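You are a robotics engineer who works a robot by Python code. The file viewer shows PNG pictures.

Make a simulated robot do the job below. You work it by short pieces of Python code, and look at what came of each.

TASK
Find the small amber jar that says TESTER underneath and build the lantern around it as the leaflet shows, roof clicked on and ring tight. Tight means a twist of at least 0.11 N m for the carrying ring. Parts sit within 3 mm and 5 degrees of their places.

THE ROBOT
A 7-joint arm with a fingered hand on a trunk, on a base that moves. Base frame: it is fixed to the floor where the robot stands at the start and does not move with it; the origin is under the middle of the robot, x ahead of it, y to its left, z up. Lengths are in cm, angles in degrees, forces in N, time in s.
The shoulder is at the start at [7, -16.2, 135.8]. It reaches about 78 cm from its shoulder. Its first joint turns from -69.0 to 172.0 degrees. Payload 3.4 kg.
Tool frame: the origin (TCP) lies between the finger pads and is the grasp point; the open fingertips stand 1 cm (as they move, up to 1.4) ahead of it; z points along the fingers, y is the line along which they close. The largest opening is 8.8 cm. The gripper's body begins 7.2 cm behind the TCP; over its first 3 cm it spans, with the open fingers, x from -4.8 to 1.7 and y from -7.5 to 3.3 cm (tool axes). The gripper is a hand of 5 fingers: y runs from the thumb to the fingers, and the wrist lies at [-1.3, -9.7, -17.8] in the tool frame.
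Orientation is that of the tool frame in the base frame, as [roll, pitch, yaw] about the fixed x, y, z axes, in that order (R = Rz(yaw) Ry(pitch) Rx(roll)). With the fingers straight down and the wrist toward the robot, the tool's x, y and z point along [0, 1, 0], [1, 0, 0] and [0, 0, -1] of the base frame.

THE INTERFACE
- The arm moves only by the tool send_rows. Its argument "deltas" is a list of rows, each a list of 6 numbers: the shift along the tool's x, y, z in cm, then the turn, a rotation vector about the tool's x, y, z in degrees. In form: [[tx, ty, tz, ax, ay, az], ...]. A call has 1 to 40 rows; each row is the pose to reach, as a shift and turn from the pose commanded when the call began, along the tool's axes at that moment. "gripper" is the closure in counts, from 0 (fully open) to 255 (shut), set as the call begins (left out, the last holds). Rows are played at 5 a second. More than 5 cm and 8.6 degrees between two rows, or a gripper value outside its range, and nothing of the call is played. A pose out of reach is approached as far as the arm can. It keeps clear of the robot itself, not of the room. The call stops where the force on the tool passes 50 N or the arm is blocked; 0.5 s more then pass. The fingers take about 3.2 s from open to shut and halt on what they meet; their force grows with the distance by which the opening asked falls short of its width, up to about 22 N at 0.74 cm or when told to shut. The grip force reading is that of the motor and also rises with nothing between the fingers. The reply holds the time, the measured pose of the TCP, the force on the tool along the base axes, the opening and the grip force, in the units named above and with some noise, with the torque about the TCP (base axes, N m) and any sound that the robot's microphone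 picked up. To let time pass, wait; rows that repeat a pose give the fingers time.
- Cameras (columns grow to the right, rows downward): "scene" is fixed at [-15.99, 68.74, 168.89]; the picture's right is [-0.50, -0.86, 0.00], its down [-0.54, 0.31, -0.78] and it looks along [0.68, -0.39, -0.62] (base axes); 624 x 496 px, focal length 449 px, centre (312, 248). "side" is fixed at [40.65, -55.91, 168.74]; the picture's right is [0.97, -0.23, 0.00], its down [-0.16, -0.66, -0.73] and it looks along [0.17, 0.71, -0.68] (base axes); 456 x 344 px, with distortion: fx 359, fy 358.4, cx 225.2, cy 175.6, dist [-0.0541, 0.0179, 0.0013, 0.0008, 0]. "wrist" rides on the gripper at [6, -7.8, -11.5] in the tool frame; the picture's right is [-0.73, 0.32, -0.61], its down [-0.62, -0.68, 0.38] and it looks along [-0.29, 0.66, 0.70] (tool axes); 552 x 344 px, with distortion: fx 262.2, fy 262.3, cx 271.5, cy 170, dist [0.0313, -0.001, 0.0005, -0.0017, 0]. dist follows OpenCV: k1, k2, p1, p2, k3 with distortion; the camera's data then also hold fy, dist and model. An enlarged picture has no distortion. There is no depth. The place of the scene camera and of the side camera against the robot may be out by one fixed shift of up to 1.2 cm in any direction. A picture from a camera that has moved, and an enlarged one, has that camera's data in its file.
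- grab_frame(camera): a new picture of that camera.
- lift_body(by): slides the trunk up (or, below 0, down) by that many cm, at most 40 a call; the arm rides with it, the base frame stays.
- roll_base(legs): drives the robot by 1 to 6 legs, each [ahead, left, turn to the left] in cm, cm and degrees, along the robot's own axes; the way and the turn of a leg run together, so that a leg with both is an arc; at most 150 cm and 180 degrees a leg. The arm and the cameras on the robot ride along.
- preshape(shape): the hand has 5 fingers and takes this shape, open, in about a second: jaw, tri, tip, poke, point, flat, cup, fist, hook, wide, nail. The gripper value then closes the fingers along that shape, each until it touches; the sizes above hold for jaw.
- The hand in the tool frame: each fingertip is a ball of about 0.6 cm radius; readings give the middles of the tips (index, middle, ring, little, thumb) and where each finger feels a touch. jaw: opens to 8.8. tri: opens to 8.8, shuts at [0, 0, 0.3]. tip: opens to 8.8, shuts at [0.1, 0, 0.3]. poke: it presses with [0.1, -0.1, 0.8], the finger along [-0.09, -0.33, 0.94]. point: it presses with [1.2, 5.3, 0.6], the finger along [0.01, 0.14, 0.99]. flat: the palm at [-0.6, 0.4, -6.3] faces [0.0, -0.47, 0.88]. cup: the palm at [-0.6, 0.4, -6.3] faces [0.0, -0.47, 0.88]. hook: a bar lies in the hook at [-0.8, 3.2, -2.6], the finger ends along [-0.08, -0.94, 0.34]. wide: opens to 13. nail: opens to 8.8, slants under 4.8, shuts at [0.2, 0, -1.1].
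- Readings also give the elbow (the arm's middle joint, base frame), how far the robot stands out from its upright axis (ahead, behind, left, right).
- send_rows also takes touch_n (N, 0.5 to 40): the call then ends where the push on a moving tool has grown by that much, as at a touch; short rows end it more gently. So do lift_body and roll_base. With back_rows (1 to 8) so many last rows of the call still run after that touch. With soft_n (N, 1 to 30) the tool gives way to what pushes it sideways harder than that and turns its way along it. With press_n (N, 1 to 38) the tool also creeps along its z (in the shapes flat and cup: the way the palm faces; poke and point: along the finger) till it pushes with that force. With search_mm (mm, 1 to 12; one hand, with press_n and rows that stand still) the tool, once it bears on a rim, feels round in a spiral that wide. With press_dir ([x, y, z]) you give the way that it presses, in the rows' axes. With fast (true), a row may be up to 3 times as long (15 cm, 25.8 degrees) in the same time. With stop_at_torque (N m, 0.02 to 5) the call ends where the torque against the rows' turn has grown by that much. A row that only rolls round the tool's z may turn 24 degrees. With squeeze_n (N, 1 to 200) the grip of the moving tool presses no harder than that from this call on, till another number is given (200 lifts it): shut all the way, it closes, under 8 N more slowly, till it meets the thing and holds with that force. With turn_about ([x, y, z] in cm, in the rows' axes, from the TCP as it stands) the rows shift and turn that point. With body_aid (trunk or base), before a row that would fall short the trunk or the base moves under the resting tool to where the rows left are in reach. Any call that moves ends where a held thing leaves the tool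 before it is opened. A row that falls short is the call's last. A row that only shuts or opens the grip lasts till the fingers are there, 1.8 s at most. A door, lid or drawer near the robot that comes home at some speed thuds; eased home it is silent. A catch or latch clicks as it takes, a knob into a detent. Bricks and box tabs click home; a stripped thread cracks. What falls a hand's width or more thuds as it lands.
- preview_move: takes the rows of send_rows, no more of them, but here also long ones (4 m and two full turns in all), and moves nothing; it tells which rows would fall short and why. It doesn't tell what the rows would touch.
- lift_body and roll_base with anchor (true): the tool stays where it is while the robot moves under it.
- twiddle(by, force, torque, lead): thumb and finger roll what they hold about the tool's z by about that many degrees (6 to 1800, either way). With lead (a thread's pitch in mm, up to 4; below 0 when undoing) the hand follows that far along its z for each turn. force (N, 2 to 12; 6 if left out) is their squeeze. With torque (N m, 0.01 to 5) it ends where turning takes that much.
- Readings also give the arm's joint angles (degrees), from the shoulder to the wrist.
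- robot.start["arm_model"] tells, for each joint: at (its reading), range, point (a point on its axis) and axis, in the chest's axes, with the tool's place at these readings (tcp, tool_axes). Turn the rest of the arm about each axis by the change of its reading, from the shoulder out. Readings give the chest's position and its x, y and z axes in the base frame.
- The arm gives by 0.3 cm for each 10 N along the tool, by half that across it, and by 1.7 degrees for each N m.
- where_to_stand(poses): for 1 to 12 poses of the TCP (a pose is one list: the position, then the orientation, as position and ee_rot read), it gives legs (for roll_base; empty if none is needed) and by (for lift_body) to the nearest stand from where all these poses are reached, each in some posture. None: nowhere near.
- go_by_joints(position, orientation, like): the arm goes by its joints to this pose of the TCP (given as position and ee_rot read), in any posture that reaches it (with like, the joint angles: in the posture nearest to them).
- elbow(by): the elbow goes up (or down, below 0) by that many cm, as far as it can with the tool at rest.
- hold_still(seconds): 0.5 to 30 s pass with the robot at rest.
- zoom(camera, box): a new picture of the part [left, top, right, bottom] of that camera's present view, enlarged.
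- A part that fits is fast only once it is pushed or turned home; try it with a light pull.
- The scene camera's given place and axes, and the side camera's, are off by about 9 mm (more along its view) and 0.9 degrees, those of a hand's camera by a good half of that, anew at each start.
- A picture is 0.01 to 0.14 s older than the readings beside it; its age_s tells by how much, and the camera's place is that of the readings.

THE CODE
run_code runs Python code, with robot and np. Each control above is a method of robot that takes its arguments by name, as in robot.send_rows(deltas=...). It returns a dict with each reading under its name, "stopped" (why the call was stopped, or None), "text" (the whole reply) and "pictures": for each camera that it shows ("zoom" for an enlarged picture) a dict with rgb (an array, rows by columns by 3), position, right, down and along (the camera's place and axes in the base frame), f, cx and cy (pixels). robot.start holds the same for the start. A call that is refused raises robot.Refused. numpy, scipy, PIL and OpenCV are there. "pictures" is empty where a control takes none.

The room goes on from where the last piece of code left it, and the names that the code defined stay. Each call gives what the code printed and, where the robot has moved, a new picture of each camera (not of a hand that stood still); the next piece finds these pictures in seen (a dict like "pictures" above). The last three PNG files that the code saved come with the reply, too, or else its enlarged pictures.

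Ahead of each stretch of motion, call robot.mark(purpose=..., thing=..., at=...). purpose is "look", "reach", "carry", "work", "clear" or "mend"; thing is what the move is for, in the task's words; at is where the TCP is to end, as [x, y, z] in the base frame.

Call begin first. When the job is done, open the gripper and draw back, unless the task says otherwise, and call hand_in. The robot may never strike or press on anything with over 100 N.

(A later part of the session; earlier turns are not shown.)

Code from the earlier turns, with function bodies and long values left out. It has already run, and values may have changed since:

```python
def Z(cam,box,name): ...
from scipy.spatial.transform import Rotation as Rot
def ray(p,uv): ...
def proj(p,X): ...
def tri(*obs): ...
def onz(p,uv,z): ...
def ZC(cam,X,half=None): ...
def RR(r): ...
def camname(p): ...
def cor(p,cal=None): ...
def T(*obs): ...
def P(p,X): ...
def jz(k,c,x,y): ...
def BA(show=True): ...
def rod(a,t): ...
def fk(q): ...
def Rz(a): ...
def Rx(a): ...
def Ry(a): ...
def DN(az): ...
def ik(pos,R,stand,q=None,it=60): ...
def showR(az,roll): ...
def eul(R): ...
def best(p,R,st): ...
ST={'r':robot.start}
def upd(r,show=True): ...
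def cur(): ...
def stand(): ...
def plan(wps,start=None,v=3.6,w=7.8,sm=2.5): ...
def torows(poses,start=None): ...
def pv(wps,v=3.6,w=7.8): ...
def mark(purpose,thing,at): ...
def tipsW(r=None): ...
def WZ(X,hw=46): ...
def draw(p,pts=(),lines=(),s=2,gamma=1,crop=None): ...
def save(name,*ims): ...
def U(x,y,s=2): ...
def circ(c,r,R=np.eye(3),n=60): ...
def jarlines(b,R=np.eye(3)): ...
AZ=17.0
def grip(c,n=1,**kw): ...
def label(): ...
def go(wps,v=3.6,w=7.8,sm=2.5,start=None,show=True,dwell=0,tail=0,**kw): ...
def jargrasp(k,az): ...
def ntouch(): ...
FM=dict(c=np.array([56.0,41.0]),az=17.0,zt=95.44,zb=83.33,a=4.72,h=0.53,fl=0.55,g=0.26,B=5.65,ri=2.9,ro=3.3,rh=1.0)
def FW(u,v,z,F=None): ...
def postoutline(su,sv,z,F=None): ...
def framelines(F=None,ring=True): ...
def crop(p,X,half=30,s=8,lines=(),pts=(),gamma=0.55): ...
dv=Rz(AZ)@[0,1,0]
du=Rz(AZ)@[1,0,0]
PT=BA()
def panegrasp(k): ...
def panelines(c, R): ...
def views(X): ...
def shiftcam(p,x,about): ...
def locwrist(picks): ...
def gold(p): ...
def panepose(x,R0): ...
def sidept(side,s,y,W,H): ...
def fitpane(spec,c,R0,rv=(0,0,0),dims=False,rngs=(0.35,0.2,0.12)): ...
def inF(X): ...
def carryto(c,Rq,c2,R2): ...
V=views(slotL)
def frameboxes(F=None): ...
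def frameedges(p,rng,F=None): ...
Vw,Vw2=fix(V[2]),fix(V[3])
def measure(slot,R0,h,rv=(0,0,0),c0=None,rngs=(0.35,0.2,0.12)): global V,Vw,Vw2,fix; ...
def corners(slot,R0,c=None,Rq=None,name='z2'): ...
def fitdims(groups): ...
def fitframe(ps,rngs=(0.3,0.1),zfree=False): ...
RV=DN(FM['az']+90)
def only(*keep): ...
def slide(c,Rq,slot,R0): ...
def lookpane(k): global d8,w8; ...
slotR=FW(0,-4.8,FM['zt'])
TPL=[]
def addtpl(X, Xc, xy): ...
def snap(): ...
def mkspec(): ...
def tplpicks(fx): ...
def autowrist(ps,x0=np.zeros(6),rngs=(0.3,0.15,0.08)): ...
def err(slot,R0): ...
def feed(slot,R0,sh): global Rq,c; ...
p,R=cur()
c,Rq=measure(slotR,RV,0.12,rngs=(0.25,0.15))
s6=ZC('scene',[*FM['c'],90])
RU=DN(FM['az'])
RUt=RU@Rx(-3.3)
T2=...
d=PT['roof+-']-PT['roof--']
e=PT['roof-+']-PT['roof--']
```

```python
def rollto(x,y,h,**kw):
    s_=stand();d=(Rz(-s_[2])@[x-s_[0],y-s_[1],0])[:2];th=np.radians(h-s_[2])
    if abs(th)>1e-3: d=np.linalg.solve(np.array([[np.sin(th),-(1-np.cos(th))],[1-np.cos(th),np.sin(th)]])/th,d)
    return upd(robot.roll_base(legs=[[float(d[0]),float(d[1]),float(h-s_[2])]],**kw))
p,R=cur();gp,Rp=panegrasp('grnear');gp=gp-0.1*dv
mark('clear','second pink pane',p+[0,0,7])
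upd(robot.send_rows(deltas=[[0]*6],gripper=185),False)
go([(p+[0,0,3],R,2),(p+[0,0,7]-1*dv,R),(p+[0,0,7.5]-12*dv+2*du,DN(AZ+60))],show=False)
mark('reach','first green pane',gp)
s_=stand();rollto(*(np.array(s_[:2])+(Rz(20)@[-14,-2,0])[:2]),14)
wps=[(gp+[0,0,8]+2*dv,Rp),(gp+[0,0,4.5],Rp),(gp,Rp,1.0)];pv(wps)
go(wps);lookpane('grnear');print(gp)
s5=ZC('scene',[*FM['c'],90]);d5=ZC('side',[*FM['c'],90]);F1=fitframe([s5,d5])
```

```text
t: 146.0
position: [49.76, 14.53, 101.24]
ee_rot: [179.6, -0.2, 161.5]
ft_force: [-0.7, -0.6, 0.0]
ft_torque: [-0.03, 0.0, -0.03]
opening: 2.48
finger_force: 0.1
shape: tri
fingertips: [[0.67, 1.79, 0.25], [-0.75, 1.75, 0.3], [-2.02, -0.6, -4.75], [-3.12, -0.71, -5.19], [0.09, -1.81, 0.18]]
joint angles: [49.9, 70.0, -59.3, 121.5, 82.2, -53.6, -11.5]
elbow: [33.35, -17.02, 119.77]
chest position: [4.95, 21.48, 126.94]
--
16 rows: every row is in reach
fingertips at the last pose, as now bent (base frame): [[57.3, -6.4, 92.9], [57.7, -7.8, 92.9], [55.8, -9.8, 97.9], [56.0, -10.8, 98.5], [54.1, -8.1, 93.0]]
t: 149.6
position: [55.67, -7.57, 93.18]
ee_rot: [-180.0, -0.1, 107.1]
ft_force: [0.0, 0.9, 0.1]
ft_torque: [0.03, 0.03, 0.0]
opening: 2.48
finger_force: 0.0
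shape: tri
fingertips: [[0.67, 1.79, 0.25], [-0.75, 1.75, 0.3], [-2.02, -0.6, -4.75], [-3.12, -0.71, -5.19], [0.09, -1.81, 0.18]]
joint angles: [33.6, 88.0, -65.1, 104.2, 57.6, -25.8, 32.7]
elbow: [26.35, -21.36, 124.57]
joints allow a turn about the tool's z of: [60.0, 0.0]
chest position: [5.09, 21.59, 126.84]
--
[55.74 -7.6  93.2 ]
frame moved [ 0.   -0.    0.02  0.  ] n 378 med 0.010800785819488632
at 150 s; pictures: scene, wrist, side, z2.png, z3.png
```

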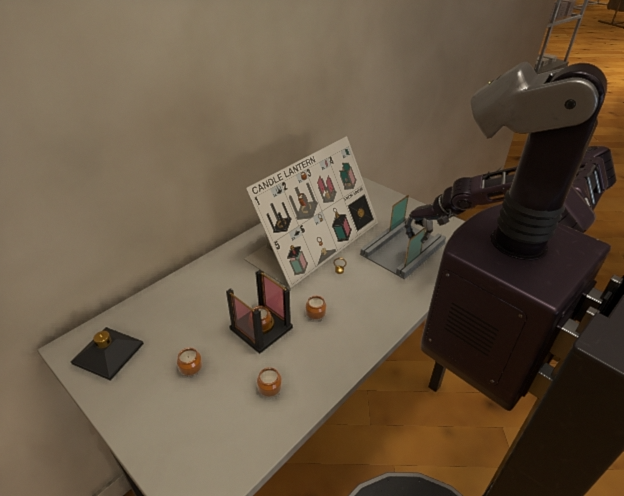

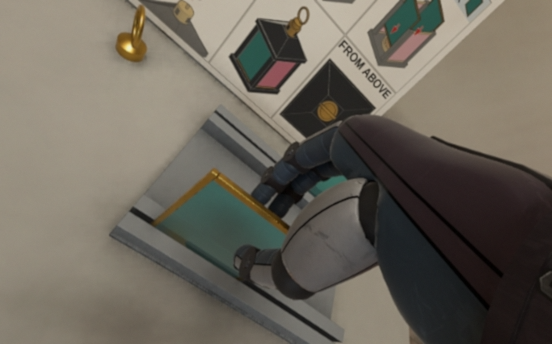

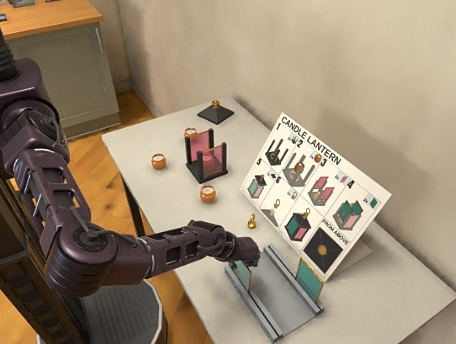

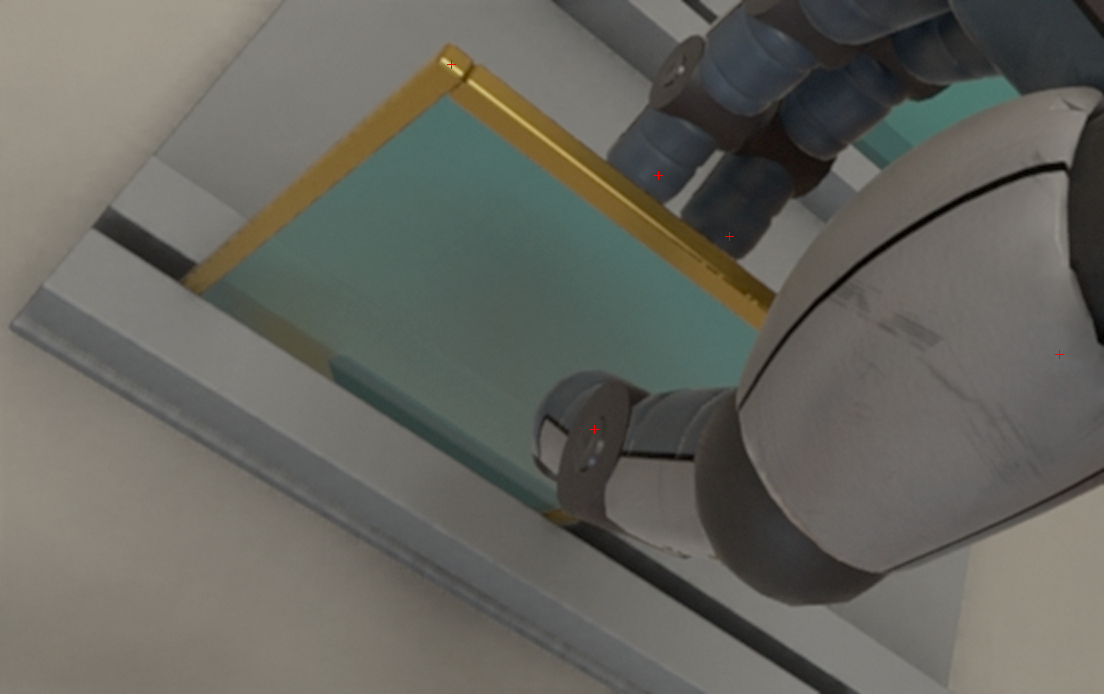

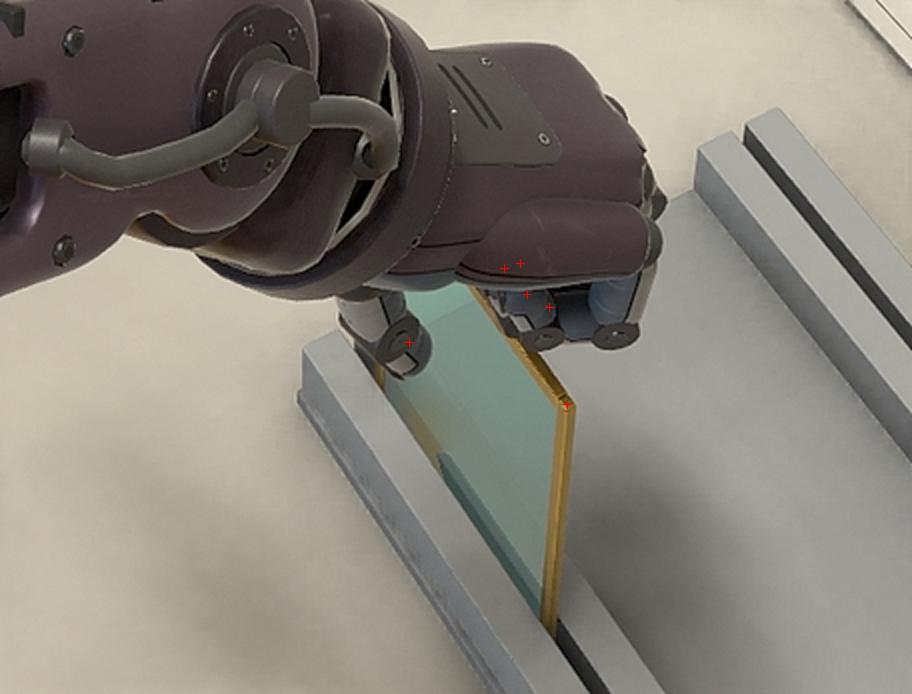

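```python
wring=WZ([64.5,12,84.5],50)
grip(255,squeeze_n=7)
if ST['r']['finger_force']<5: grip(255,squeeze_n=7)
assert ntouch()==3
slotF=FW(4.8,0,FM['zt']);Rt=RU@Rx(-2.8)
tp=slotF+[0,0,0.9]-Rt@[0,-0.55,10.55]
wps=[(gp+[0,0,4],Rp,1.5),(gp+[0,0,9],Rp),(gp+12*dv+2*du+[0,0,16],Rp),(tp+[0,0,2.5],Rt),(tp,Rt,1.0)]
pv(wps+[(tp-[0,0,13],Rt)])
mark('carry','first green pane',slotF+[0,0,-1.5])
go(wps,start=ST['cmd'])
TPLR=list(TPL);TPL.clear()
def mkspec(): return [(V[0],{'+':(.1,.9),'-':(.1,.7),'b':(.1,.9),'t':(.8,.97)}),(V[1],{'b':(.1,.9),'-':(.05,.97),'+':(.05,.7)}),(Vw,{'b':(.05,.95),'+':(.02,.3),'-':(.05,.4)}),(Vw2,{'+':(.3,.97),'-':(.2,.5)})]
c,Rq=measure(slotF,RU,0.9,rngs=(0.7,0.35,0.2,0.12));e=err(slotF,RU);save('z2',draw(V[1],lines=panelines(c,Rq),gamma=.7))
```

```text
t: 151.5
position: [55.68, -7.58, 93.17]
ee_rot: [-180.0, -0.1, 107.1]
ft_force: [0.2, 0.1, -0.2]
mean force: [0.19, 0.05, 0.19]
ft_torque: [0.01, 0.0, 0.02]
opening: 0.09
finger_force: 6.7
shape: tri
fingertips: [[0.61, 0.39, 0.28], [-0.75, 0.4, 0.35], [-2.07, -0.52, -4.98], [-3.02, -0.6, -5.54], [0.01, -0.82, 0.15]]
touch: [[0.68, 0.0, 0.35], [-0.73, -0.02, 0.32], -, -, [-0.03, -0.41, 0.19]]
joint angles: [33.6, 88.0, -65.1, 104.2, 57.5, -25.8, 32.8]
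elbow: [26.35, -21.36, 124.57]
joints allow a turn about the tool's z of: [60.0, 0.0]
chest position: [5.1, 21.59, 126.83]
--
28 rows: every row is in reach
fingertips at the last pose, as now bent (base frame): [[61.0, 43.2, 93.5], [61.4, 41.8, 93.5], [60.6, 40.1, 98.7], [60.9, 39.3, 99.2], [60.1, 42.1, 93.5]]
t: 156.7
position: [60.8, 42.29, 106.72]
ee_rot: [177.6, 0.0, 106.7]
ft_force: [-0.4, -0.9, 0.0]
ft_torque: [0.02, -0.02, 0.03]
opening: 0.06
finger_force: 7.0
shape: tri
fingertips: [[0.61, 0.39, 0.28], [-0.75, 0.4, 0.35], [-2.18, -0.35, -5.44], [-3.12, -0.5, -5.85], [0.01, -0.82, 0.15]]
touch: [[0.69, 0.04, 0.3], [-0.71, 0.03, 0.26], -, -, [-0.05, -0.41, 0.19]]
joint angles: [85.9, 11.4, -89.5, 83.5, 48.2, -76.7, 74.6]
elbow: [46.68, 12.28, 124.7]
joints allow a turn about the tool's z of: [60.0, -100.0]
chest position: [5.31, 21.76, 126.93]
--
wrist fix [ 0.02  0.03  0.14  0.03 -0.02 -0.07] n 184 med 0.005683430793980568 []
n 103 med 0.011810383366420403 rot [1.22 1.38 0.35] dims [ 8.38 11.88  0.34]
foot [4.56 0.3  0.99]
along, across near, across far, height [ 0.3  -0.21 -0.26  0.88]
at 157 s; pictures: scene, wrist, side, z1.png, z3.png, z2.png
```

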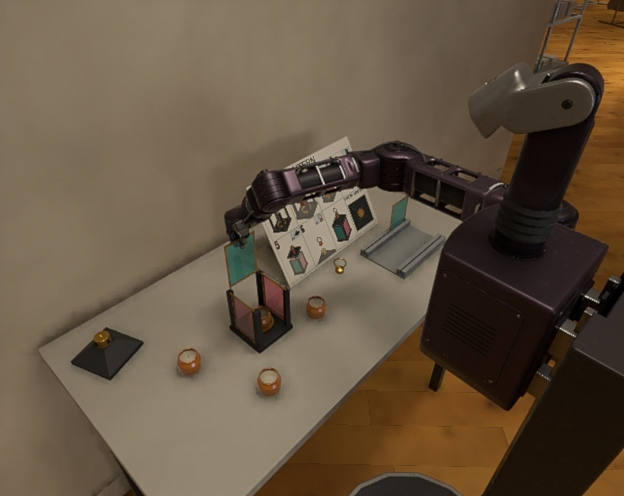

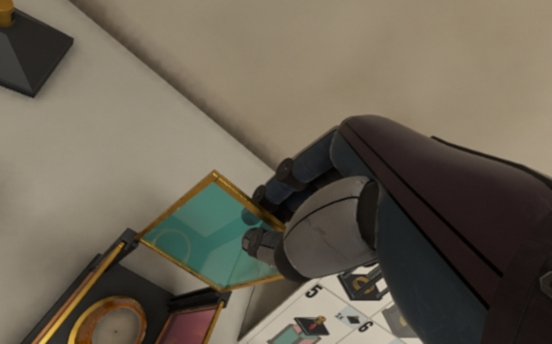

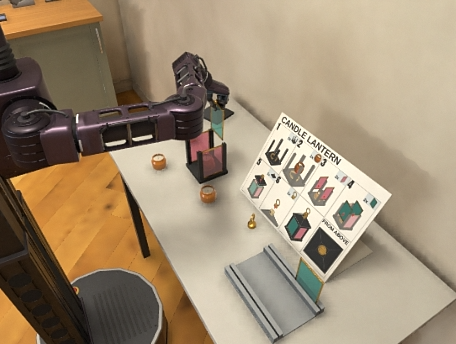

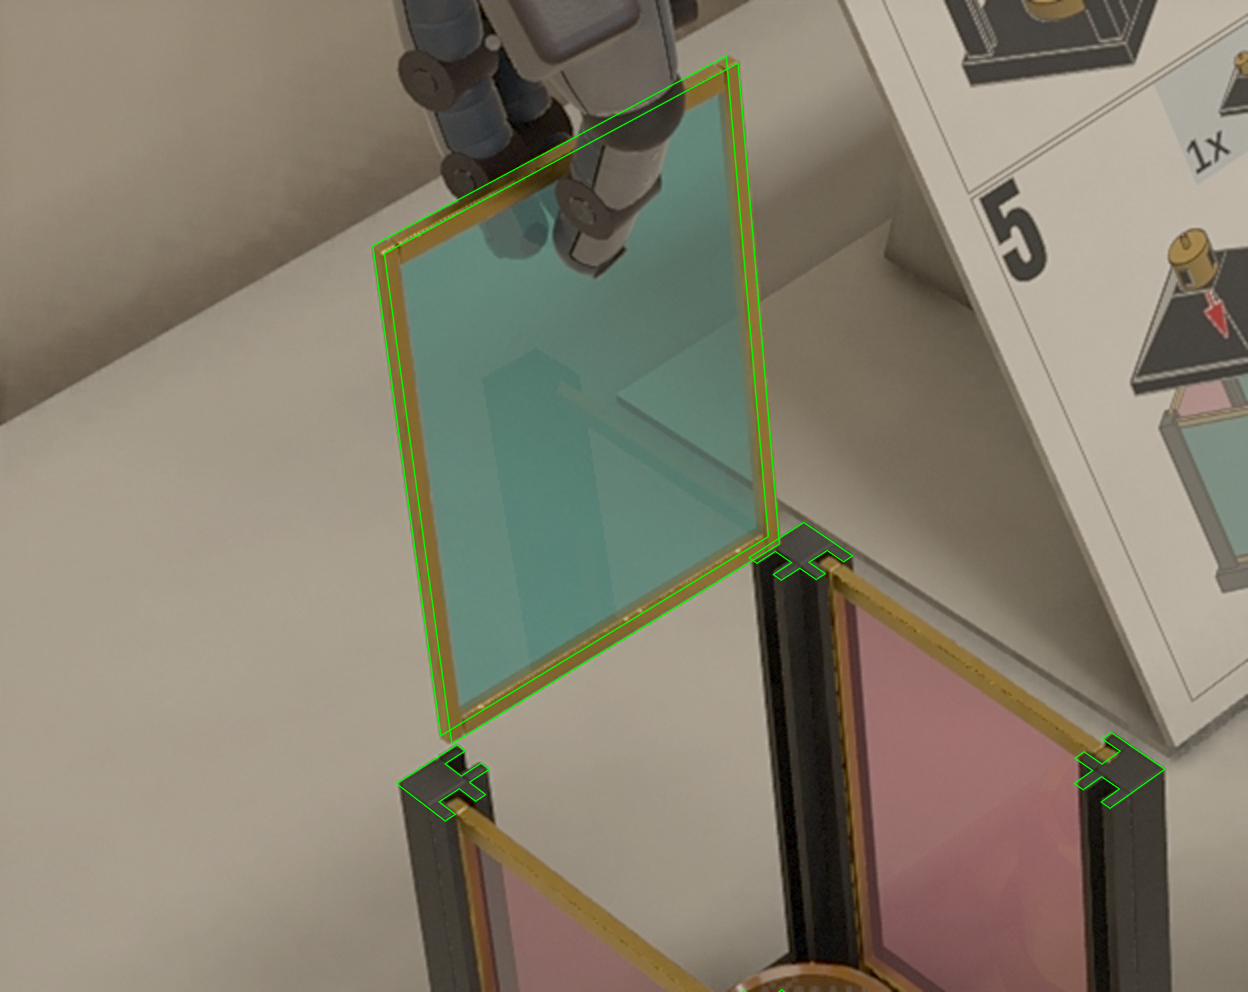

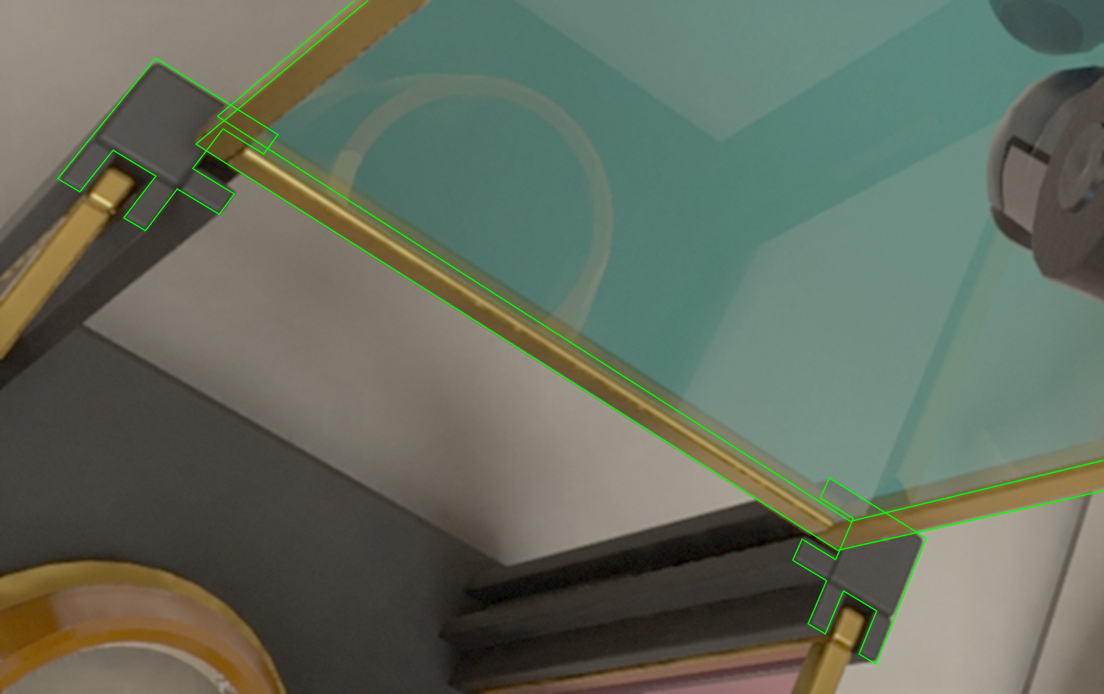

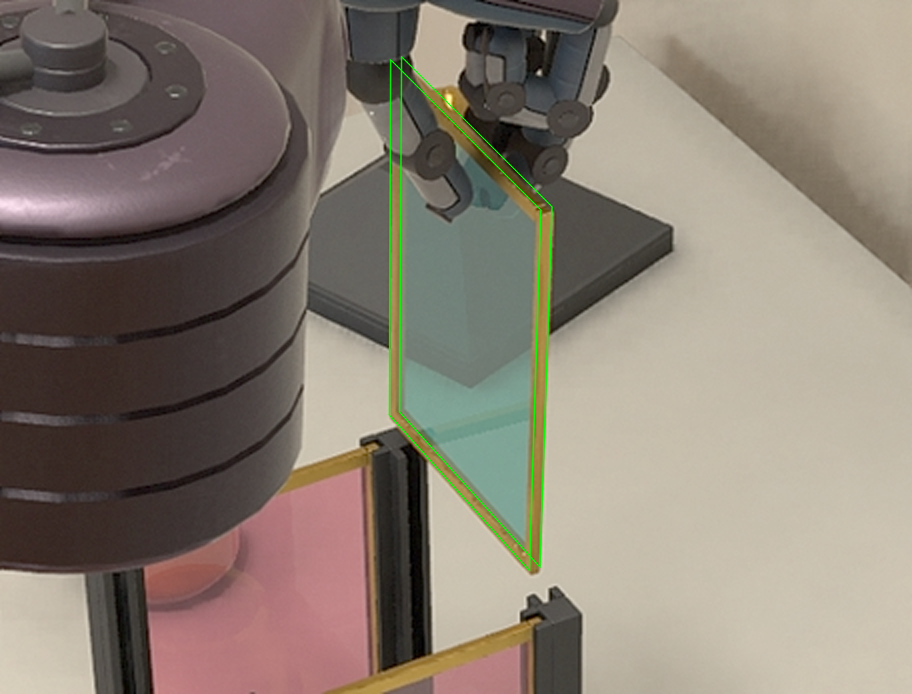

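```python
def align(slot,R0,name,n=3):
    global c,Rq
    go([carryto(c,Rq,slot+[0,0,0.3],R0)],v=0.3,w=0.9,sm=1.5,show=False)
    c,Rq=measure(slot,R0,0.3,rngs=(0.35,0.2,0.12));e=err(slot,R0)
    for i in range(n+1):
        if abs(e[0])<0.09 and np.abs(e[1:3]).max()<0.06 and e[3]<0.3:
            mark('work',name+' into its grooves',slot+[0,0,-1.5])
            feed(slot,R0,-0.7*(R0@[e[0],e[1:3].mean(),0]));break
        if i==n or e[3]<0.0: break
        rv=Rot.from_matrix(R0.T@Rq).as_rotvec();l=R0.T@(c-slot);h=max(0.11,-l[2]-0.15)
        go([carryto(c,Rq,slot+R0@[0.2*l[0],0.2*l[1],-h],R0@Rot.from_rotvec(rv*[1,1,0.2]).as_matrix())],v=0.12,w=0.9,sm=1,show=False)
        c,Rq=measure(slot,R0,h,np.degrees(rv*[1,1,0.2]),rngs=(0.3,0.15));e=err(slot,R0)
    corners(slot,R0,c,Rq);only('z2')
align(slotF,RU,'first green pane',2)
```

```text
wrist fix [-0.05 -0.    0.18 -0.02 -0.02 -0.07] n 186 med 0.006406055320757426 []
n 108 med 0.00907034134518271 rot [ 0.15 -0.16 -0.1 ] dims [ 8.38 11.88  0.34]
foot [4.75 0.12 0.28]
along, across near, across far, height [ 0.12 -0.06 -0.05  0.27]
wrist fix [-0.04  0.11 -0.03 -0.03 -0.01 -0.03] n 170 med 0.004861297360119385 []
n 108 med 0.011214678357974003 rot [-0.44  0.57  4.1 ] dims [ 8.38 11.88  0.34]
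foot [4.97 0.07 0.19]
along, across near, across far, height [ 0.07  0.47 -0.13  0.15]
wrist fix [-0.18 -0.03  0.09 -0.07  0.07 -0.09] n 247 med 0.007420289424023055 []
n 108 med 0.011912890052427433 rot [-0.14  0.83  0.26] dims [ 8.38 11.88  0.34]
foot [4.83 0.08 0.05]
along, across near, across far, height [ 0.08  0.05  0.02 -0.01]
t: 162.2
position: [60.7, 42.05, 104.73]
ee_rot: [176.3, 1.3, 110.2]
ft_force: [-1.2, 0.0, -0.2]
ft_torque: [-0.01, 0.0, 0.02]
opening: 0.07
finger_force: 7.2
shape: tri
fingertips: [[0.83, 0.44, 0.27], [-0.8, 0.43, 0.26], [-2.18, -0.35, -5.44], [-3.12, -0.5, -5.85], [-0.11, -0.83, 0.16]]
touch: [[0.73, 0.01, 0.27], [-0.85, 0.03, 0.24], -, -, [-0.03, -0.3, 0.16]]
joint angles: [91.0, 11.5, -102.1, 84.5, 50.9, -67.1, 79.2]
elbow: [46.9, 12.36, 127.46]
joints allow a turn about the tool's z of: [70.0, -100.0]
chest position: [5.23, 21.81, 127.18]
--
wrist fix [ 0.02  0.03 -0.    0.   -0.01 -0.03] n 260 med 0.004183125183595162 []
n 102 med 0.011452484721560822 rot [-0.21  0.8   0.19] dims [ 8.38 11.88  0.34]
foot [ 4.78 -0.02 -1.17]
along, across near, across far, height [-0.02 -0.01 -0.04 -1.23]
at 162 s; pictures: scene, wrist, side, z2.png
```

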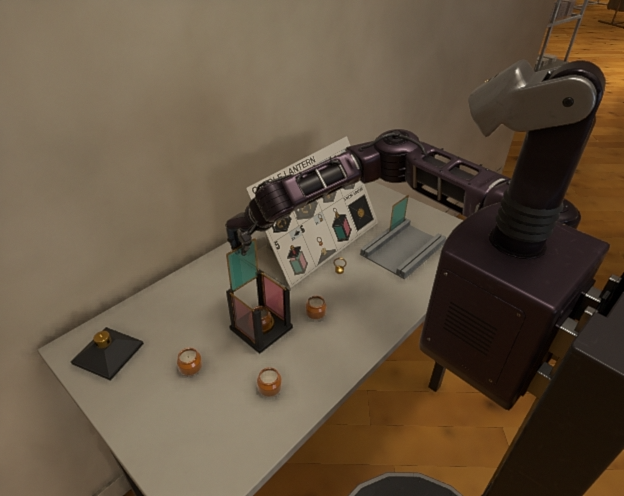

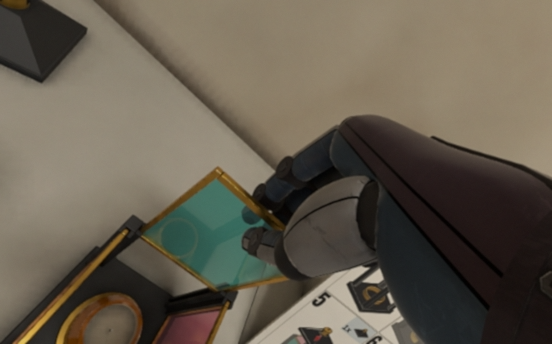

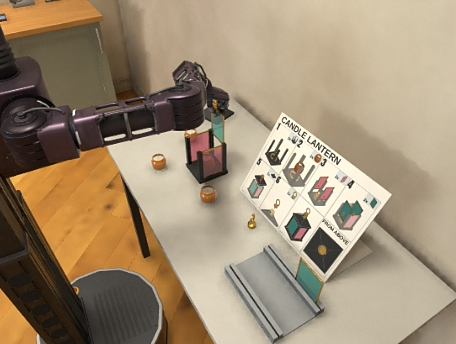

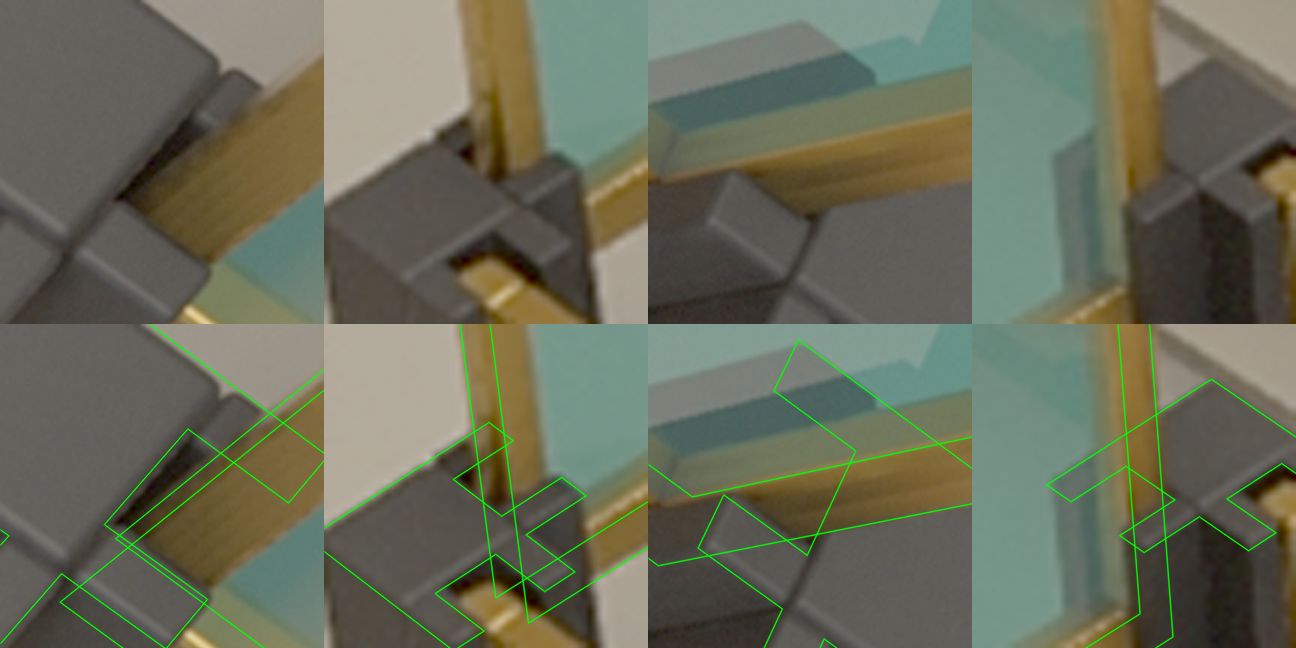

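```python
slide(c,Rq,slotF,RU)
s6=ZC('scene',[*FM['c'],90]);d6=ZC('side',[*FM['c'],90]);fitframe([s6,d6]);save('z1',draw(s6,lines=panelines(slotF+[0,0,-12.0],RU)+framelines(ring=False),gamma=.6));save('z2',draw(d6,lines=panelines(slotF+[0,0,-12.0],RU),gamma=.6))
```

```text
t: 168.2
position: [60.75, 42.37, 93.88]
ee_rot: [176.2, 2.2, 110.6]
ft_force: [-0.4, -0.2, 1.0]
ft_torque: [-0.05, 0.0, -0.02]
opening: 0.1
finger_force: 7.0
shape: tri
fingertips: [[0.65, 0.44, 0.28], [-0.8, 0.29, 0.27], [-2.18, -0.35, -5.44], [-3.12, -0.5, -5.85], [-0.11, -0.83, 0.16]]
touch: [[0.73, 0.02, 0.34], [-0.83, -0.02, 0.28], -, -, [-0.08, -0.42, 0.15]]
joint angles: [79.2, 7.7, -106.8, 75.1, 39.8, -59.5, 82.6]
elbow: [45.7, 14.02, 120.49]
joints allow a turn about the tool's z of: [60.0, -40.0]
chest position: [5.11, 21.85, 127.09]
stopped in row 27: the force on the tool changed by as much as was asked; the commanded pose now lies on the row's line, as far along as the tool got
--
expected z 93.906174872148
frame moved [ 0.   -0.    0.01 -0.  ] n 251 med 0.010996480442414688
at 168 s; pictures: scene, wrist, side, z1.png, z2.png
```

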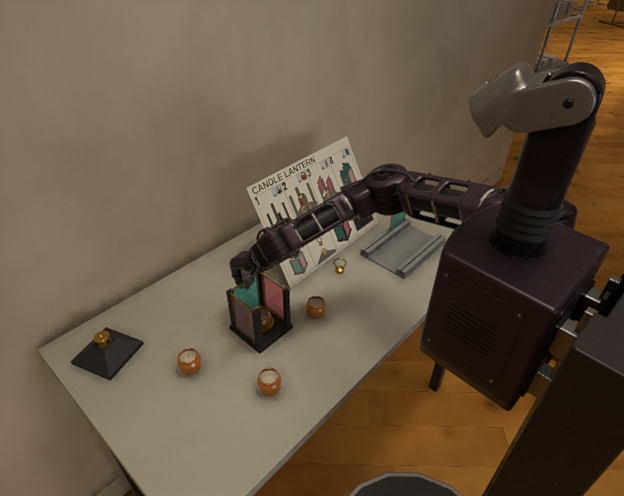

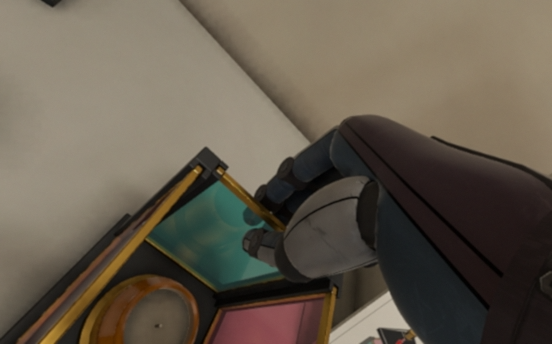

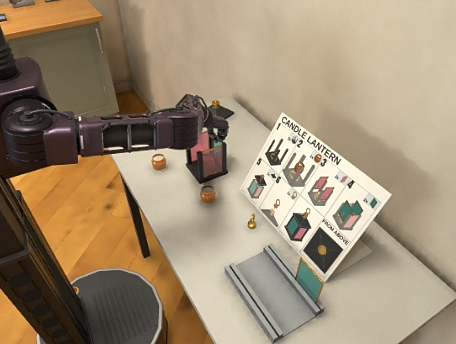

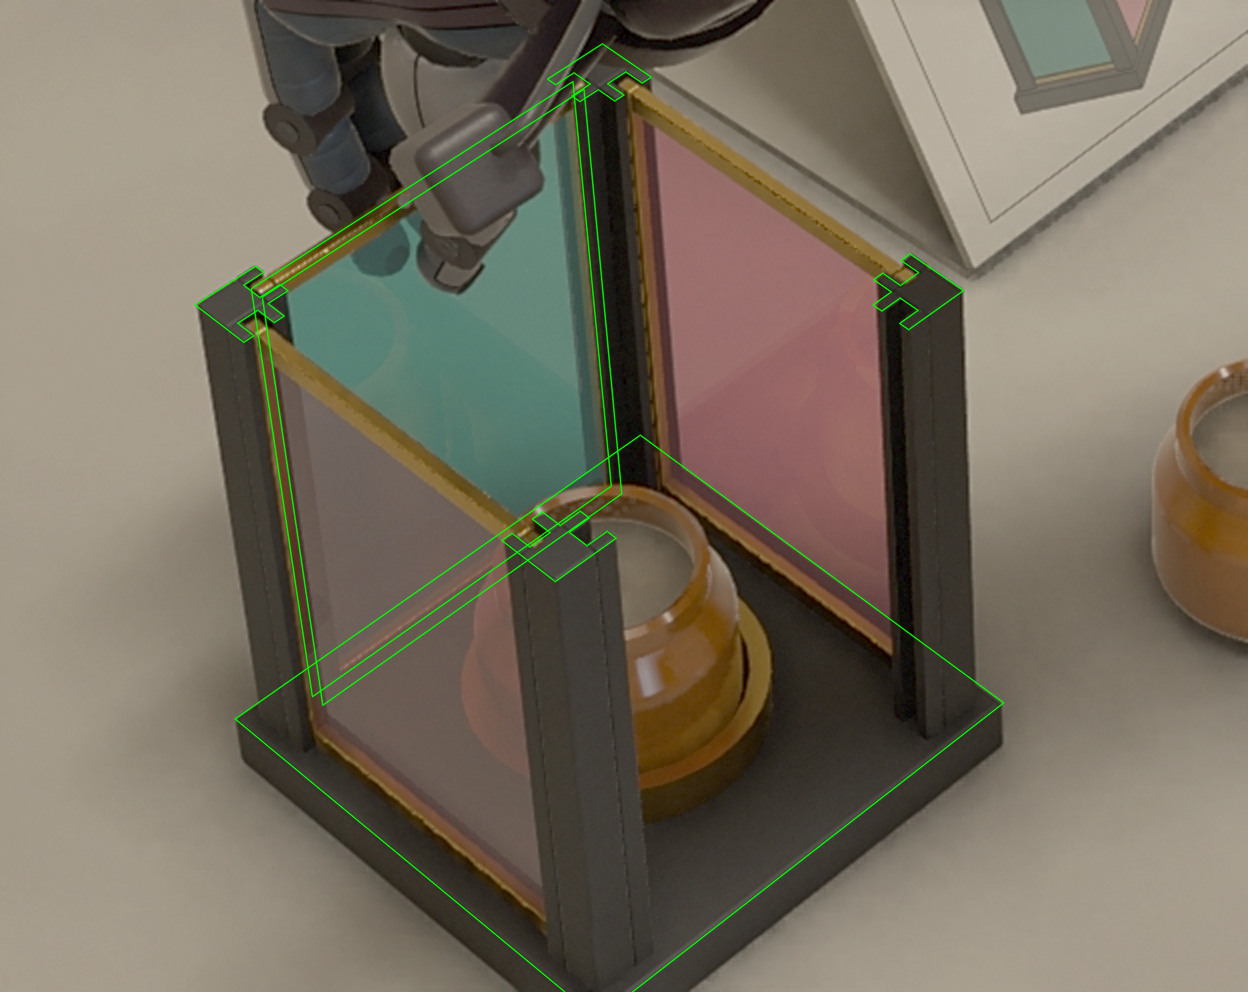

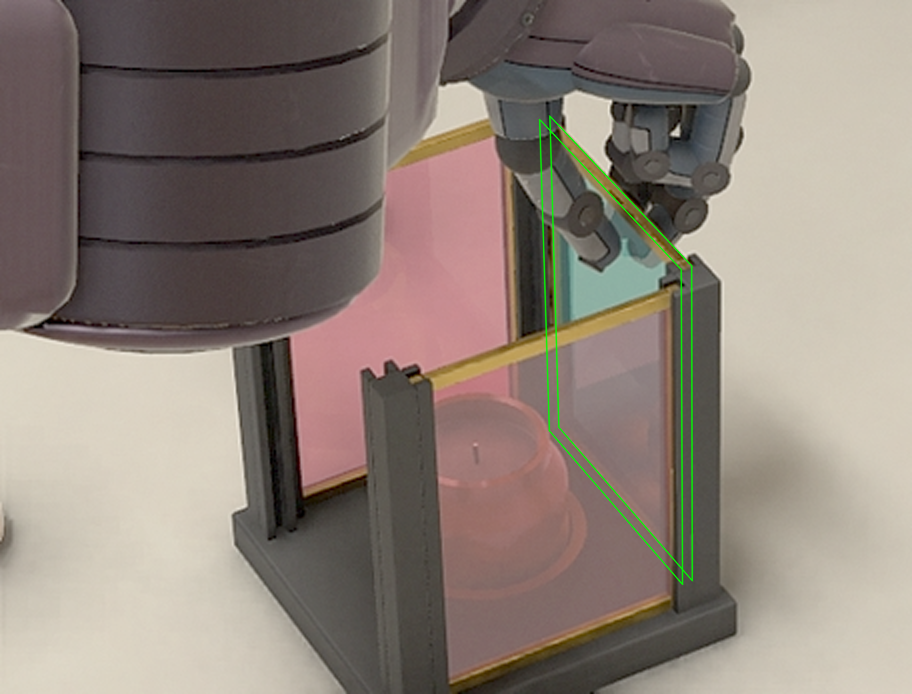

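```python
p,R=cur();gp,Rp=panegrasp('grfar');gp=gp-0.05*dv
wps=[(p+[0,0,3],R,2),(p+[0,0,7]-1*dv-1*du,R),(p+[0,0,7]-14*dv-6*du,Rp),(gp+[0,0,8]+3*dv,Rp),(gp+[0,0,4.5],Rp),(gp,Rp,1.0)];pv(wps)
mark('clear','first green pane',p+[0,0,7])
upd(robot.send_rows(deltas=[[0]*6],gripper=185),False)
mark('reach','second green pane',gp)
go(wps);lookpane('grfar');print(gp)
s5=ZC('scene',[*FM['c'],90]);d5=ZC('side',[*FM['c'],90]);F1=fitframe([s5,d5])
```

```text
27 rows: every row is in reach
fingertips at the last pose, as now bent (base frame): [[71.6, -13.6, 92.9], [72.0, -14.9, 92.9], [71.7, -16.4, 98.7], [71.9, -17.4, 99.1], [70.7, -14.5, 93.0]]
t: 175.8
position: [71.22, -14.37, 93.19]
ee_rot: [-180.0, 0.0, 107.0]
ft_force: [0.2, -0.2, 1.1]
ft_torque: [0.02, 0.02, 0.03]
opening: 2.45
finger_force: 0.1
shape: tri
fingertips: [[0.79, 1.73, 0.28], [-0.73, 1.74, 0.32], [-2.1, -0.6, -4.75], [-3.02, -0.73, -5.22], [0.04, -1.93, 0.19]]
joint angles: [69.3, 60.3, -93.9, 41.4, 123.8, -35.4, -38.7]
elbow: [38.14, -12.46, 120.54]
joints allow a turn about the tool's z of: [0.0, -10.0]
chest position: [5.15, 21.52, 126.88]
--
[ 71.45 -14.2   93.19]
frame moved [ 0.   -0.    0.01  0.  ] n 314 med 0.011001187629653944
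at 176 s; pictures: scene, wrist, side, z2.png, z3.png
```

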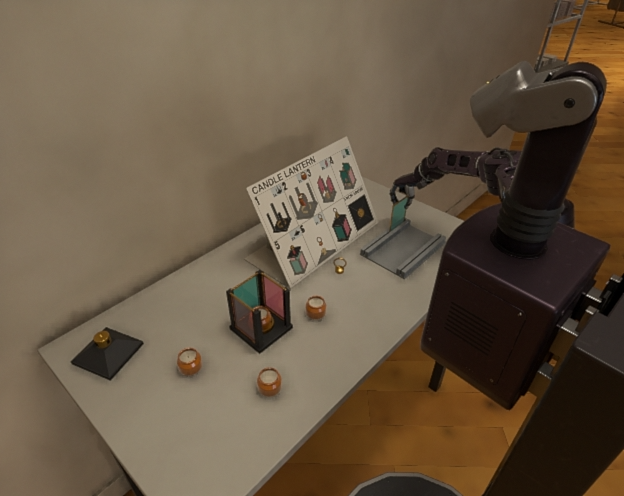

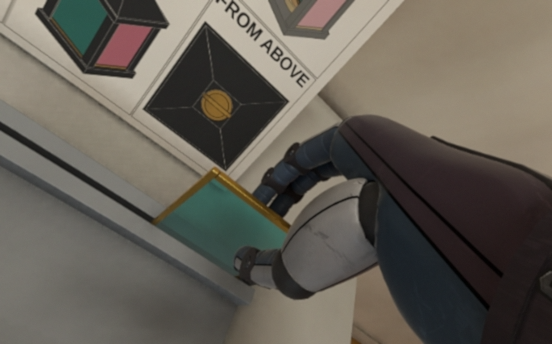

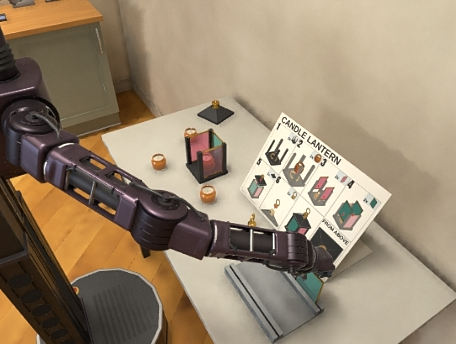

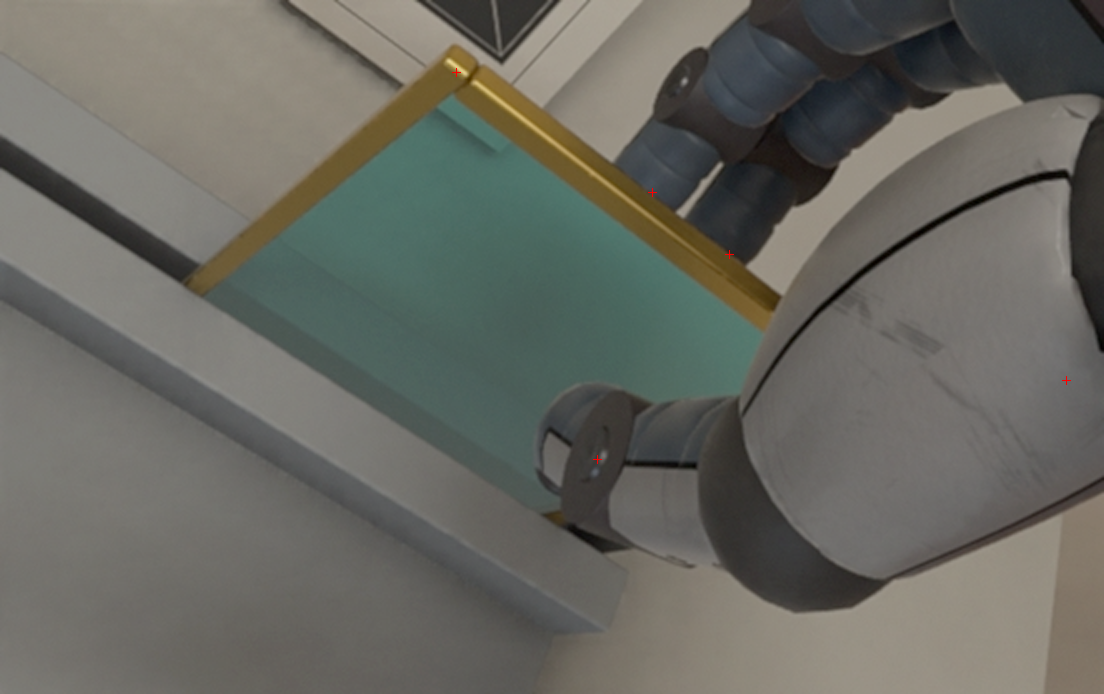

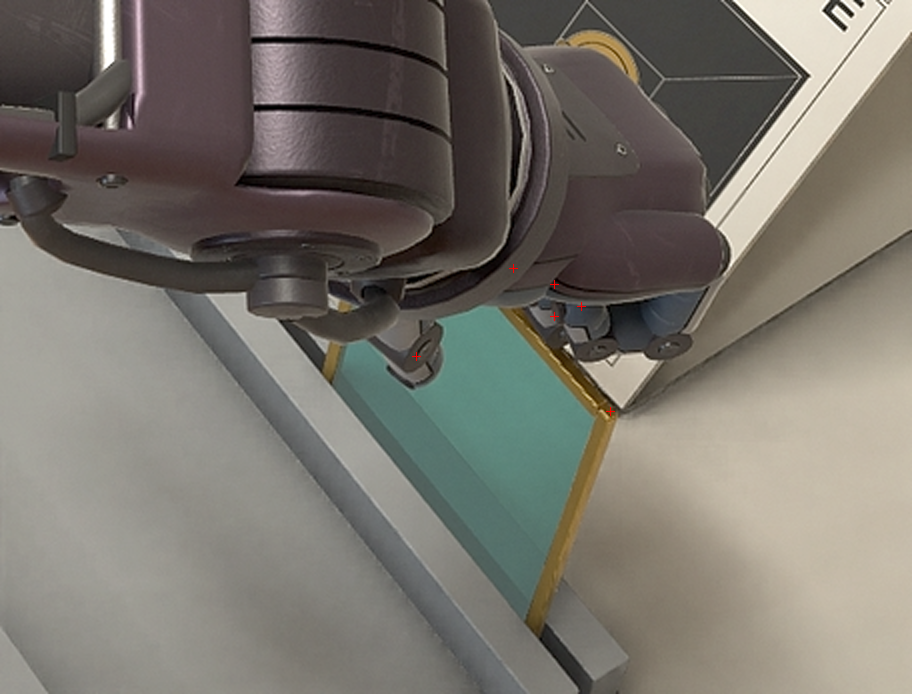

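```python
grip(255,squeeze_n=7)
if ST['r']['finger_force']<5: grip(255,squeeze_n=7)
assert ntouch()==3
slotN=FW(-4.8,0,FM['zt']);Rt=RU@Rx(-3.3)
tp=slotN+[0,0,0.9]-Rt@[0.1,-0.7,10.5];p,R=cur()
wps=[(p+[0,0,4],R,1.5),(p+[0,0,9],R),(p+12*dv-4*du+[0,0,16],R),(tp+[0,0,2.5],Rt),(tp,Rt,1.0)]
pv(wps+[(tp-[0,0,13],Rt)])
mark('carry','second green pane',slotN+[0,0,-1.5])
go(wps)
def mkspec(): return [(V[0],{'+':(.1,.9),'-':(.1,.7),'b':(.1,.9),'t':(.8,.97)}),(V[1],{'b':(.1,.9),'-':(.05,.97),'+':(.05,.7)}),(Vw,{'b':(.05,.35),'+':(.02,.3),'-':(.05,.4)}),(Vw2,{'+':(.3,.97),'-':(.2,.5)})]+[(Vw,{'b':(.968,.992),'+':(.008,.03)})]*3
TPL[:]=[(FW(-4.3,4.3,FM['zt']-0.02),TPLR[0][1])]
c,Rq=measure(slotN,RU,0.9,rngs=(0.7,0.35,0.2,0.12));e=err(slotN,RU);corners(slotN,RU,c,Rq)
```

```text
t: 177.3
position: [71.22, -14.39, 93.16]
ee_rot: [-180.0, 0.0, 107.0]
ft_force: [1.0, -0.2, 0.0]
mean force: [0.05, 0.05, 0.22]
ft_torque: [-0.02, -0.02, 0.01]
opening: 0.15
finger_force: 7.6
shape: tri
fingertips: [[0.73, 0.6, 0.35], [-0.69, 0.57, 0.3], [-2.07, -0.68, -4.88], [-3.1, -0.69, -5.32], [-0.03, -0.74, 0.23]]
touch: [[0.7, 0.18, 0.34], [-0.71, 0.19, 0.35], -, -, [0.04, -0.16, 0.2]]
joint angles: [69.3, 60.3, -93.9, 41.4, 123.9, -35.4, -38.7]
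elbow: [38.14, -12.46, 120.54]
joints allow a turn about the tool's z of: [0.0, -10.0]
chest position: [5.17, 21.51, 126.87]
--
30 rows: every row is in reach
fingertips at the last pose, as now bent (base frame): [[51.8, 40.6, 93.5], [52.3, 39.3, 93.5], [51.3, 37.5, 98.6], [51.5, 36.5, 99.1], [50.9, 39.6, 93.6]]
t: 183.0
position: [51.65, 39.82, 107.06]
ee_rot: [176.6, 0.0, 106.9]
ft_force: [0.1, 0.4, 0.0]
ft_torque: [-0.06, 0.02, -0.01]
opening: 0.0
finger_force: 7.4
shape: tri
fingertips: [[0.79, 0.62, 0.31], [-0.69, 0.57, 0.3], [-2.1, -0.4, -5.52], [-3.03, -0.59, -5.9], [0.02, -0.74, 0.32]]
touch: [[0.76, 0.09, 0.36], [-0.72, 0.07, 0.27], -, -, [-0.04, -0.16, 0.26]]
joint angles: [108.5, 10.6, -116.5, 109.2, 57.3, -69.3, 107.6]
elbow: [45.59, 11.8, 135.53]
joints allow a turn about the tool's z of: [70.0, -50.0]
chest position: [5.14, 21.73, 126.95]
--
 tpl 0.8 13.75 2.0
wrist fix [-0.16  0.12  0.07 -0.01 -0.01 -0.23] n 320 med 0.01147414696626399 [array([-0.25, -0.7 ])]
n 105 med 0.015271726555616072 rot [-1.02 -0.02  2.95] dims [ 8.38 11.88  0.34]
foot [-4.4   0.21  1.  ]
along, across near, across far, height [0.21 0.62 0.19 1.  ]
at 183 s; pictures: scene, wrist, side, z1.png, z3.png, z2.png
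```

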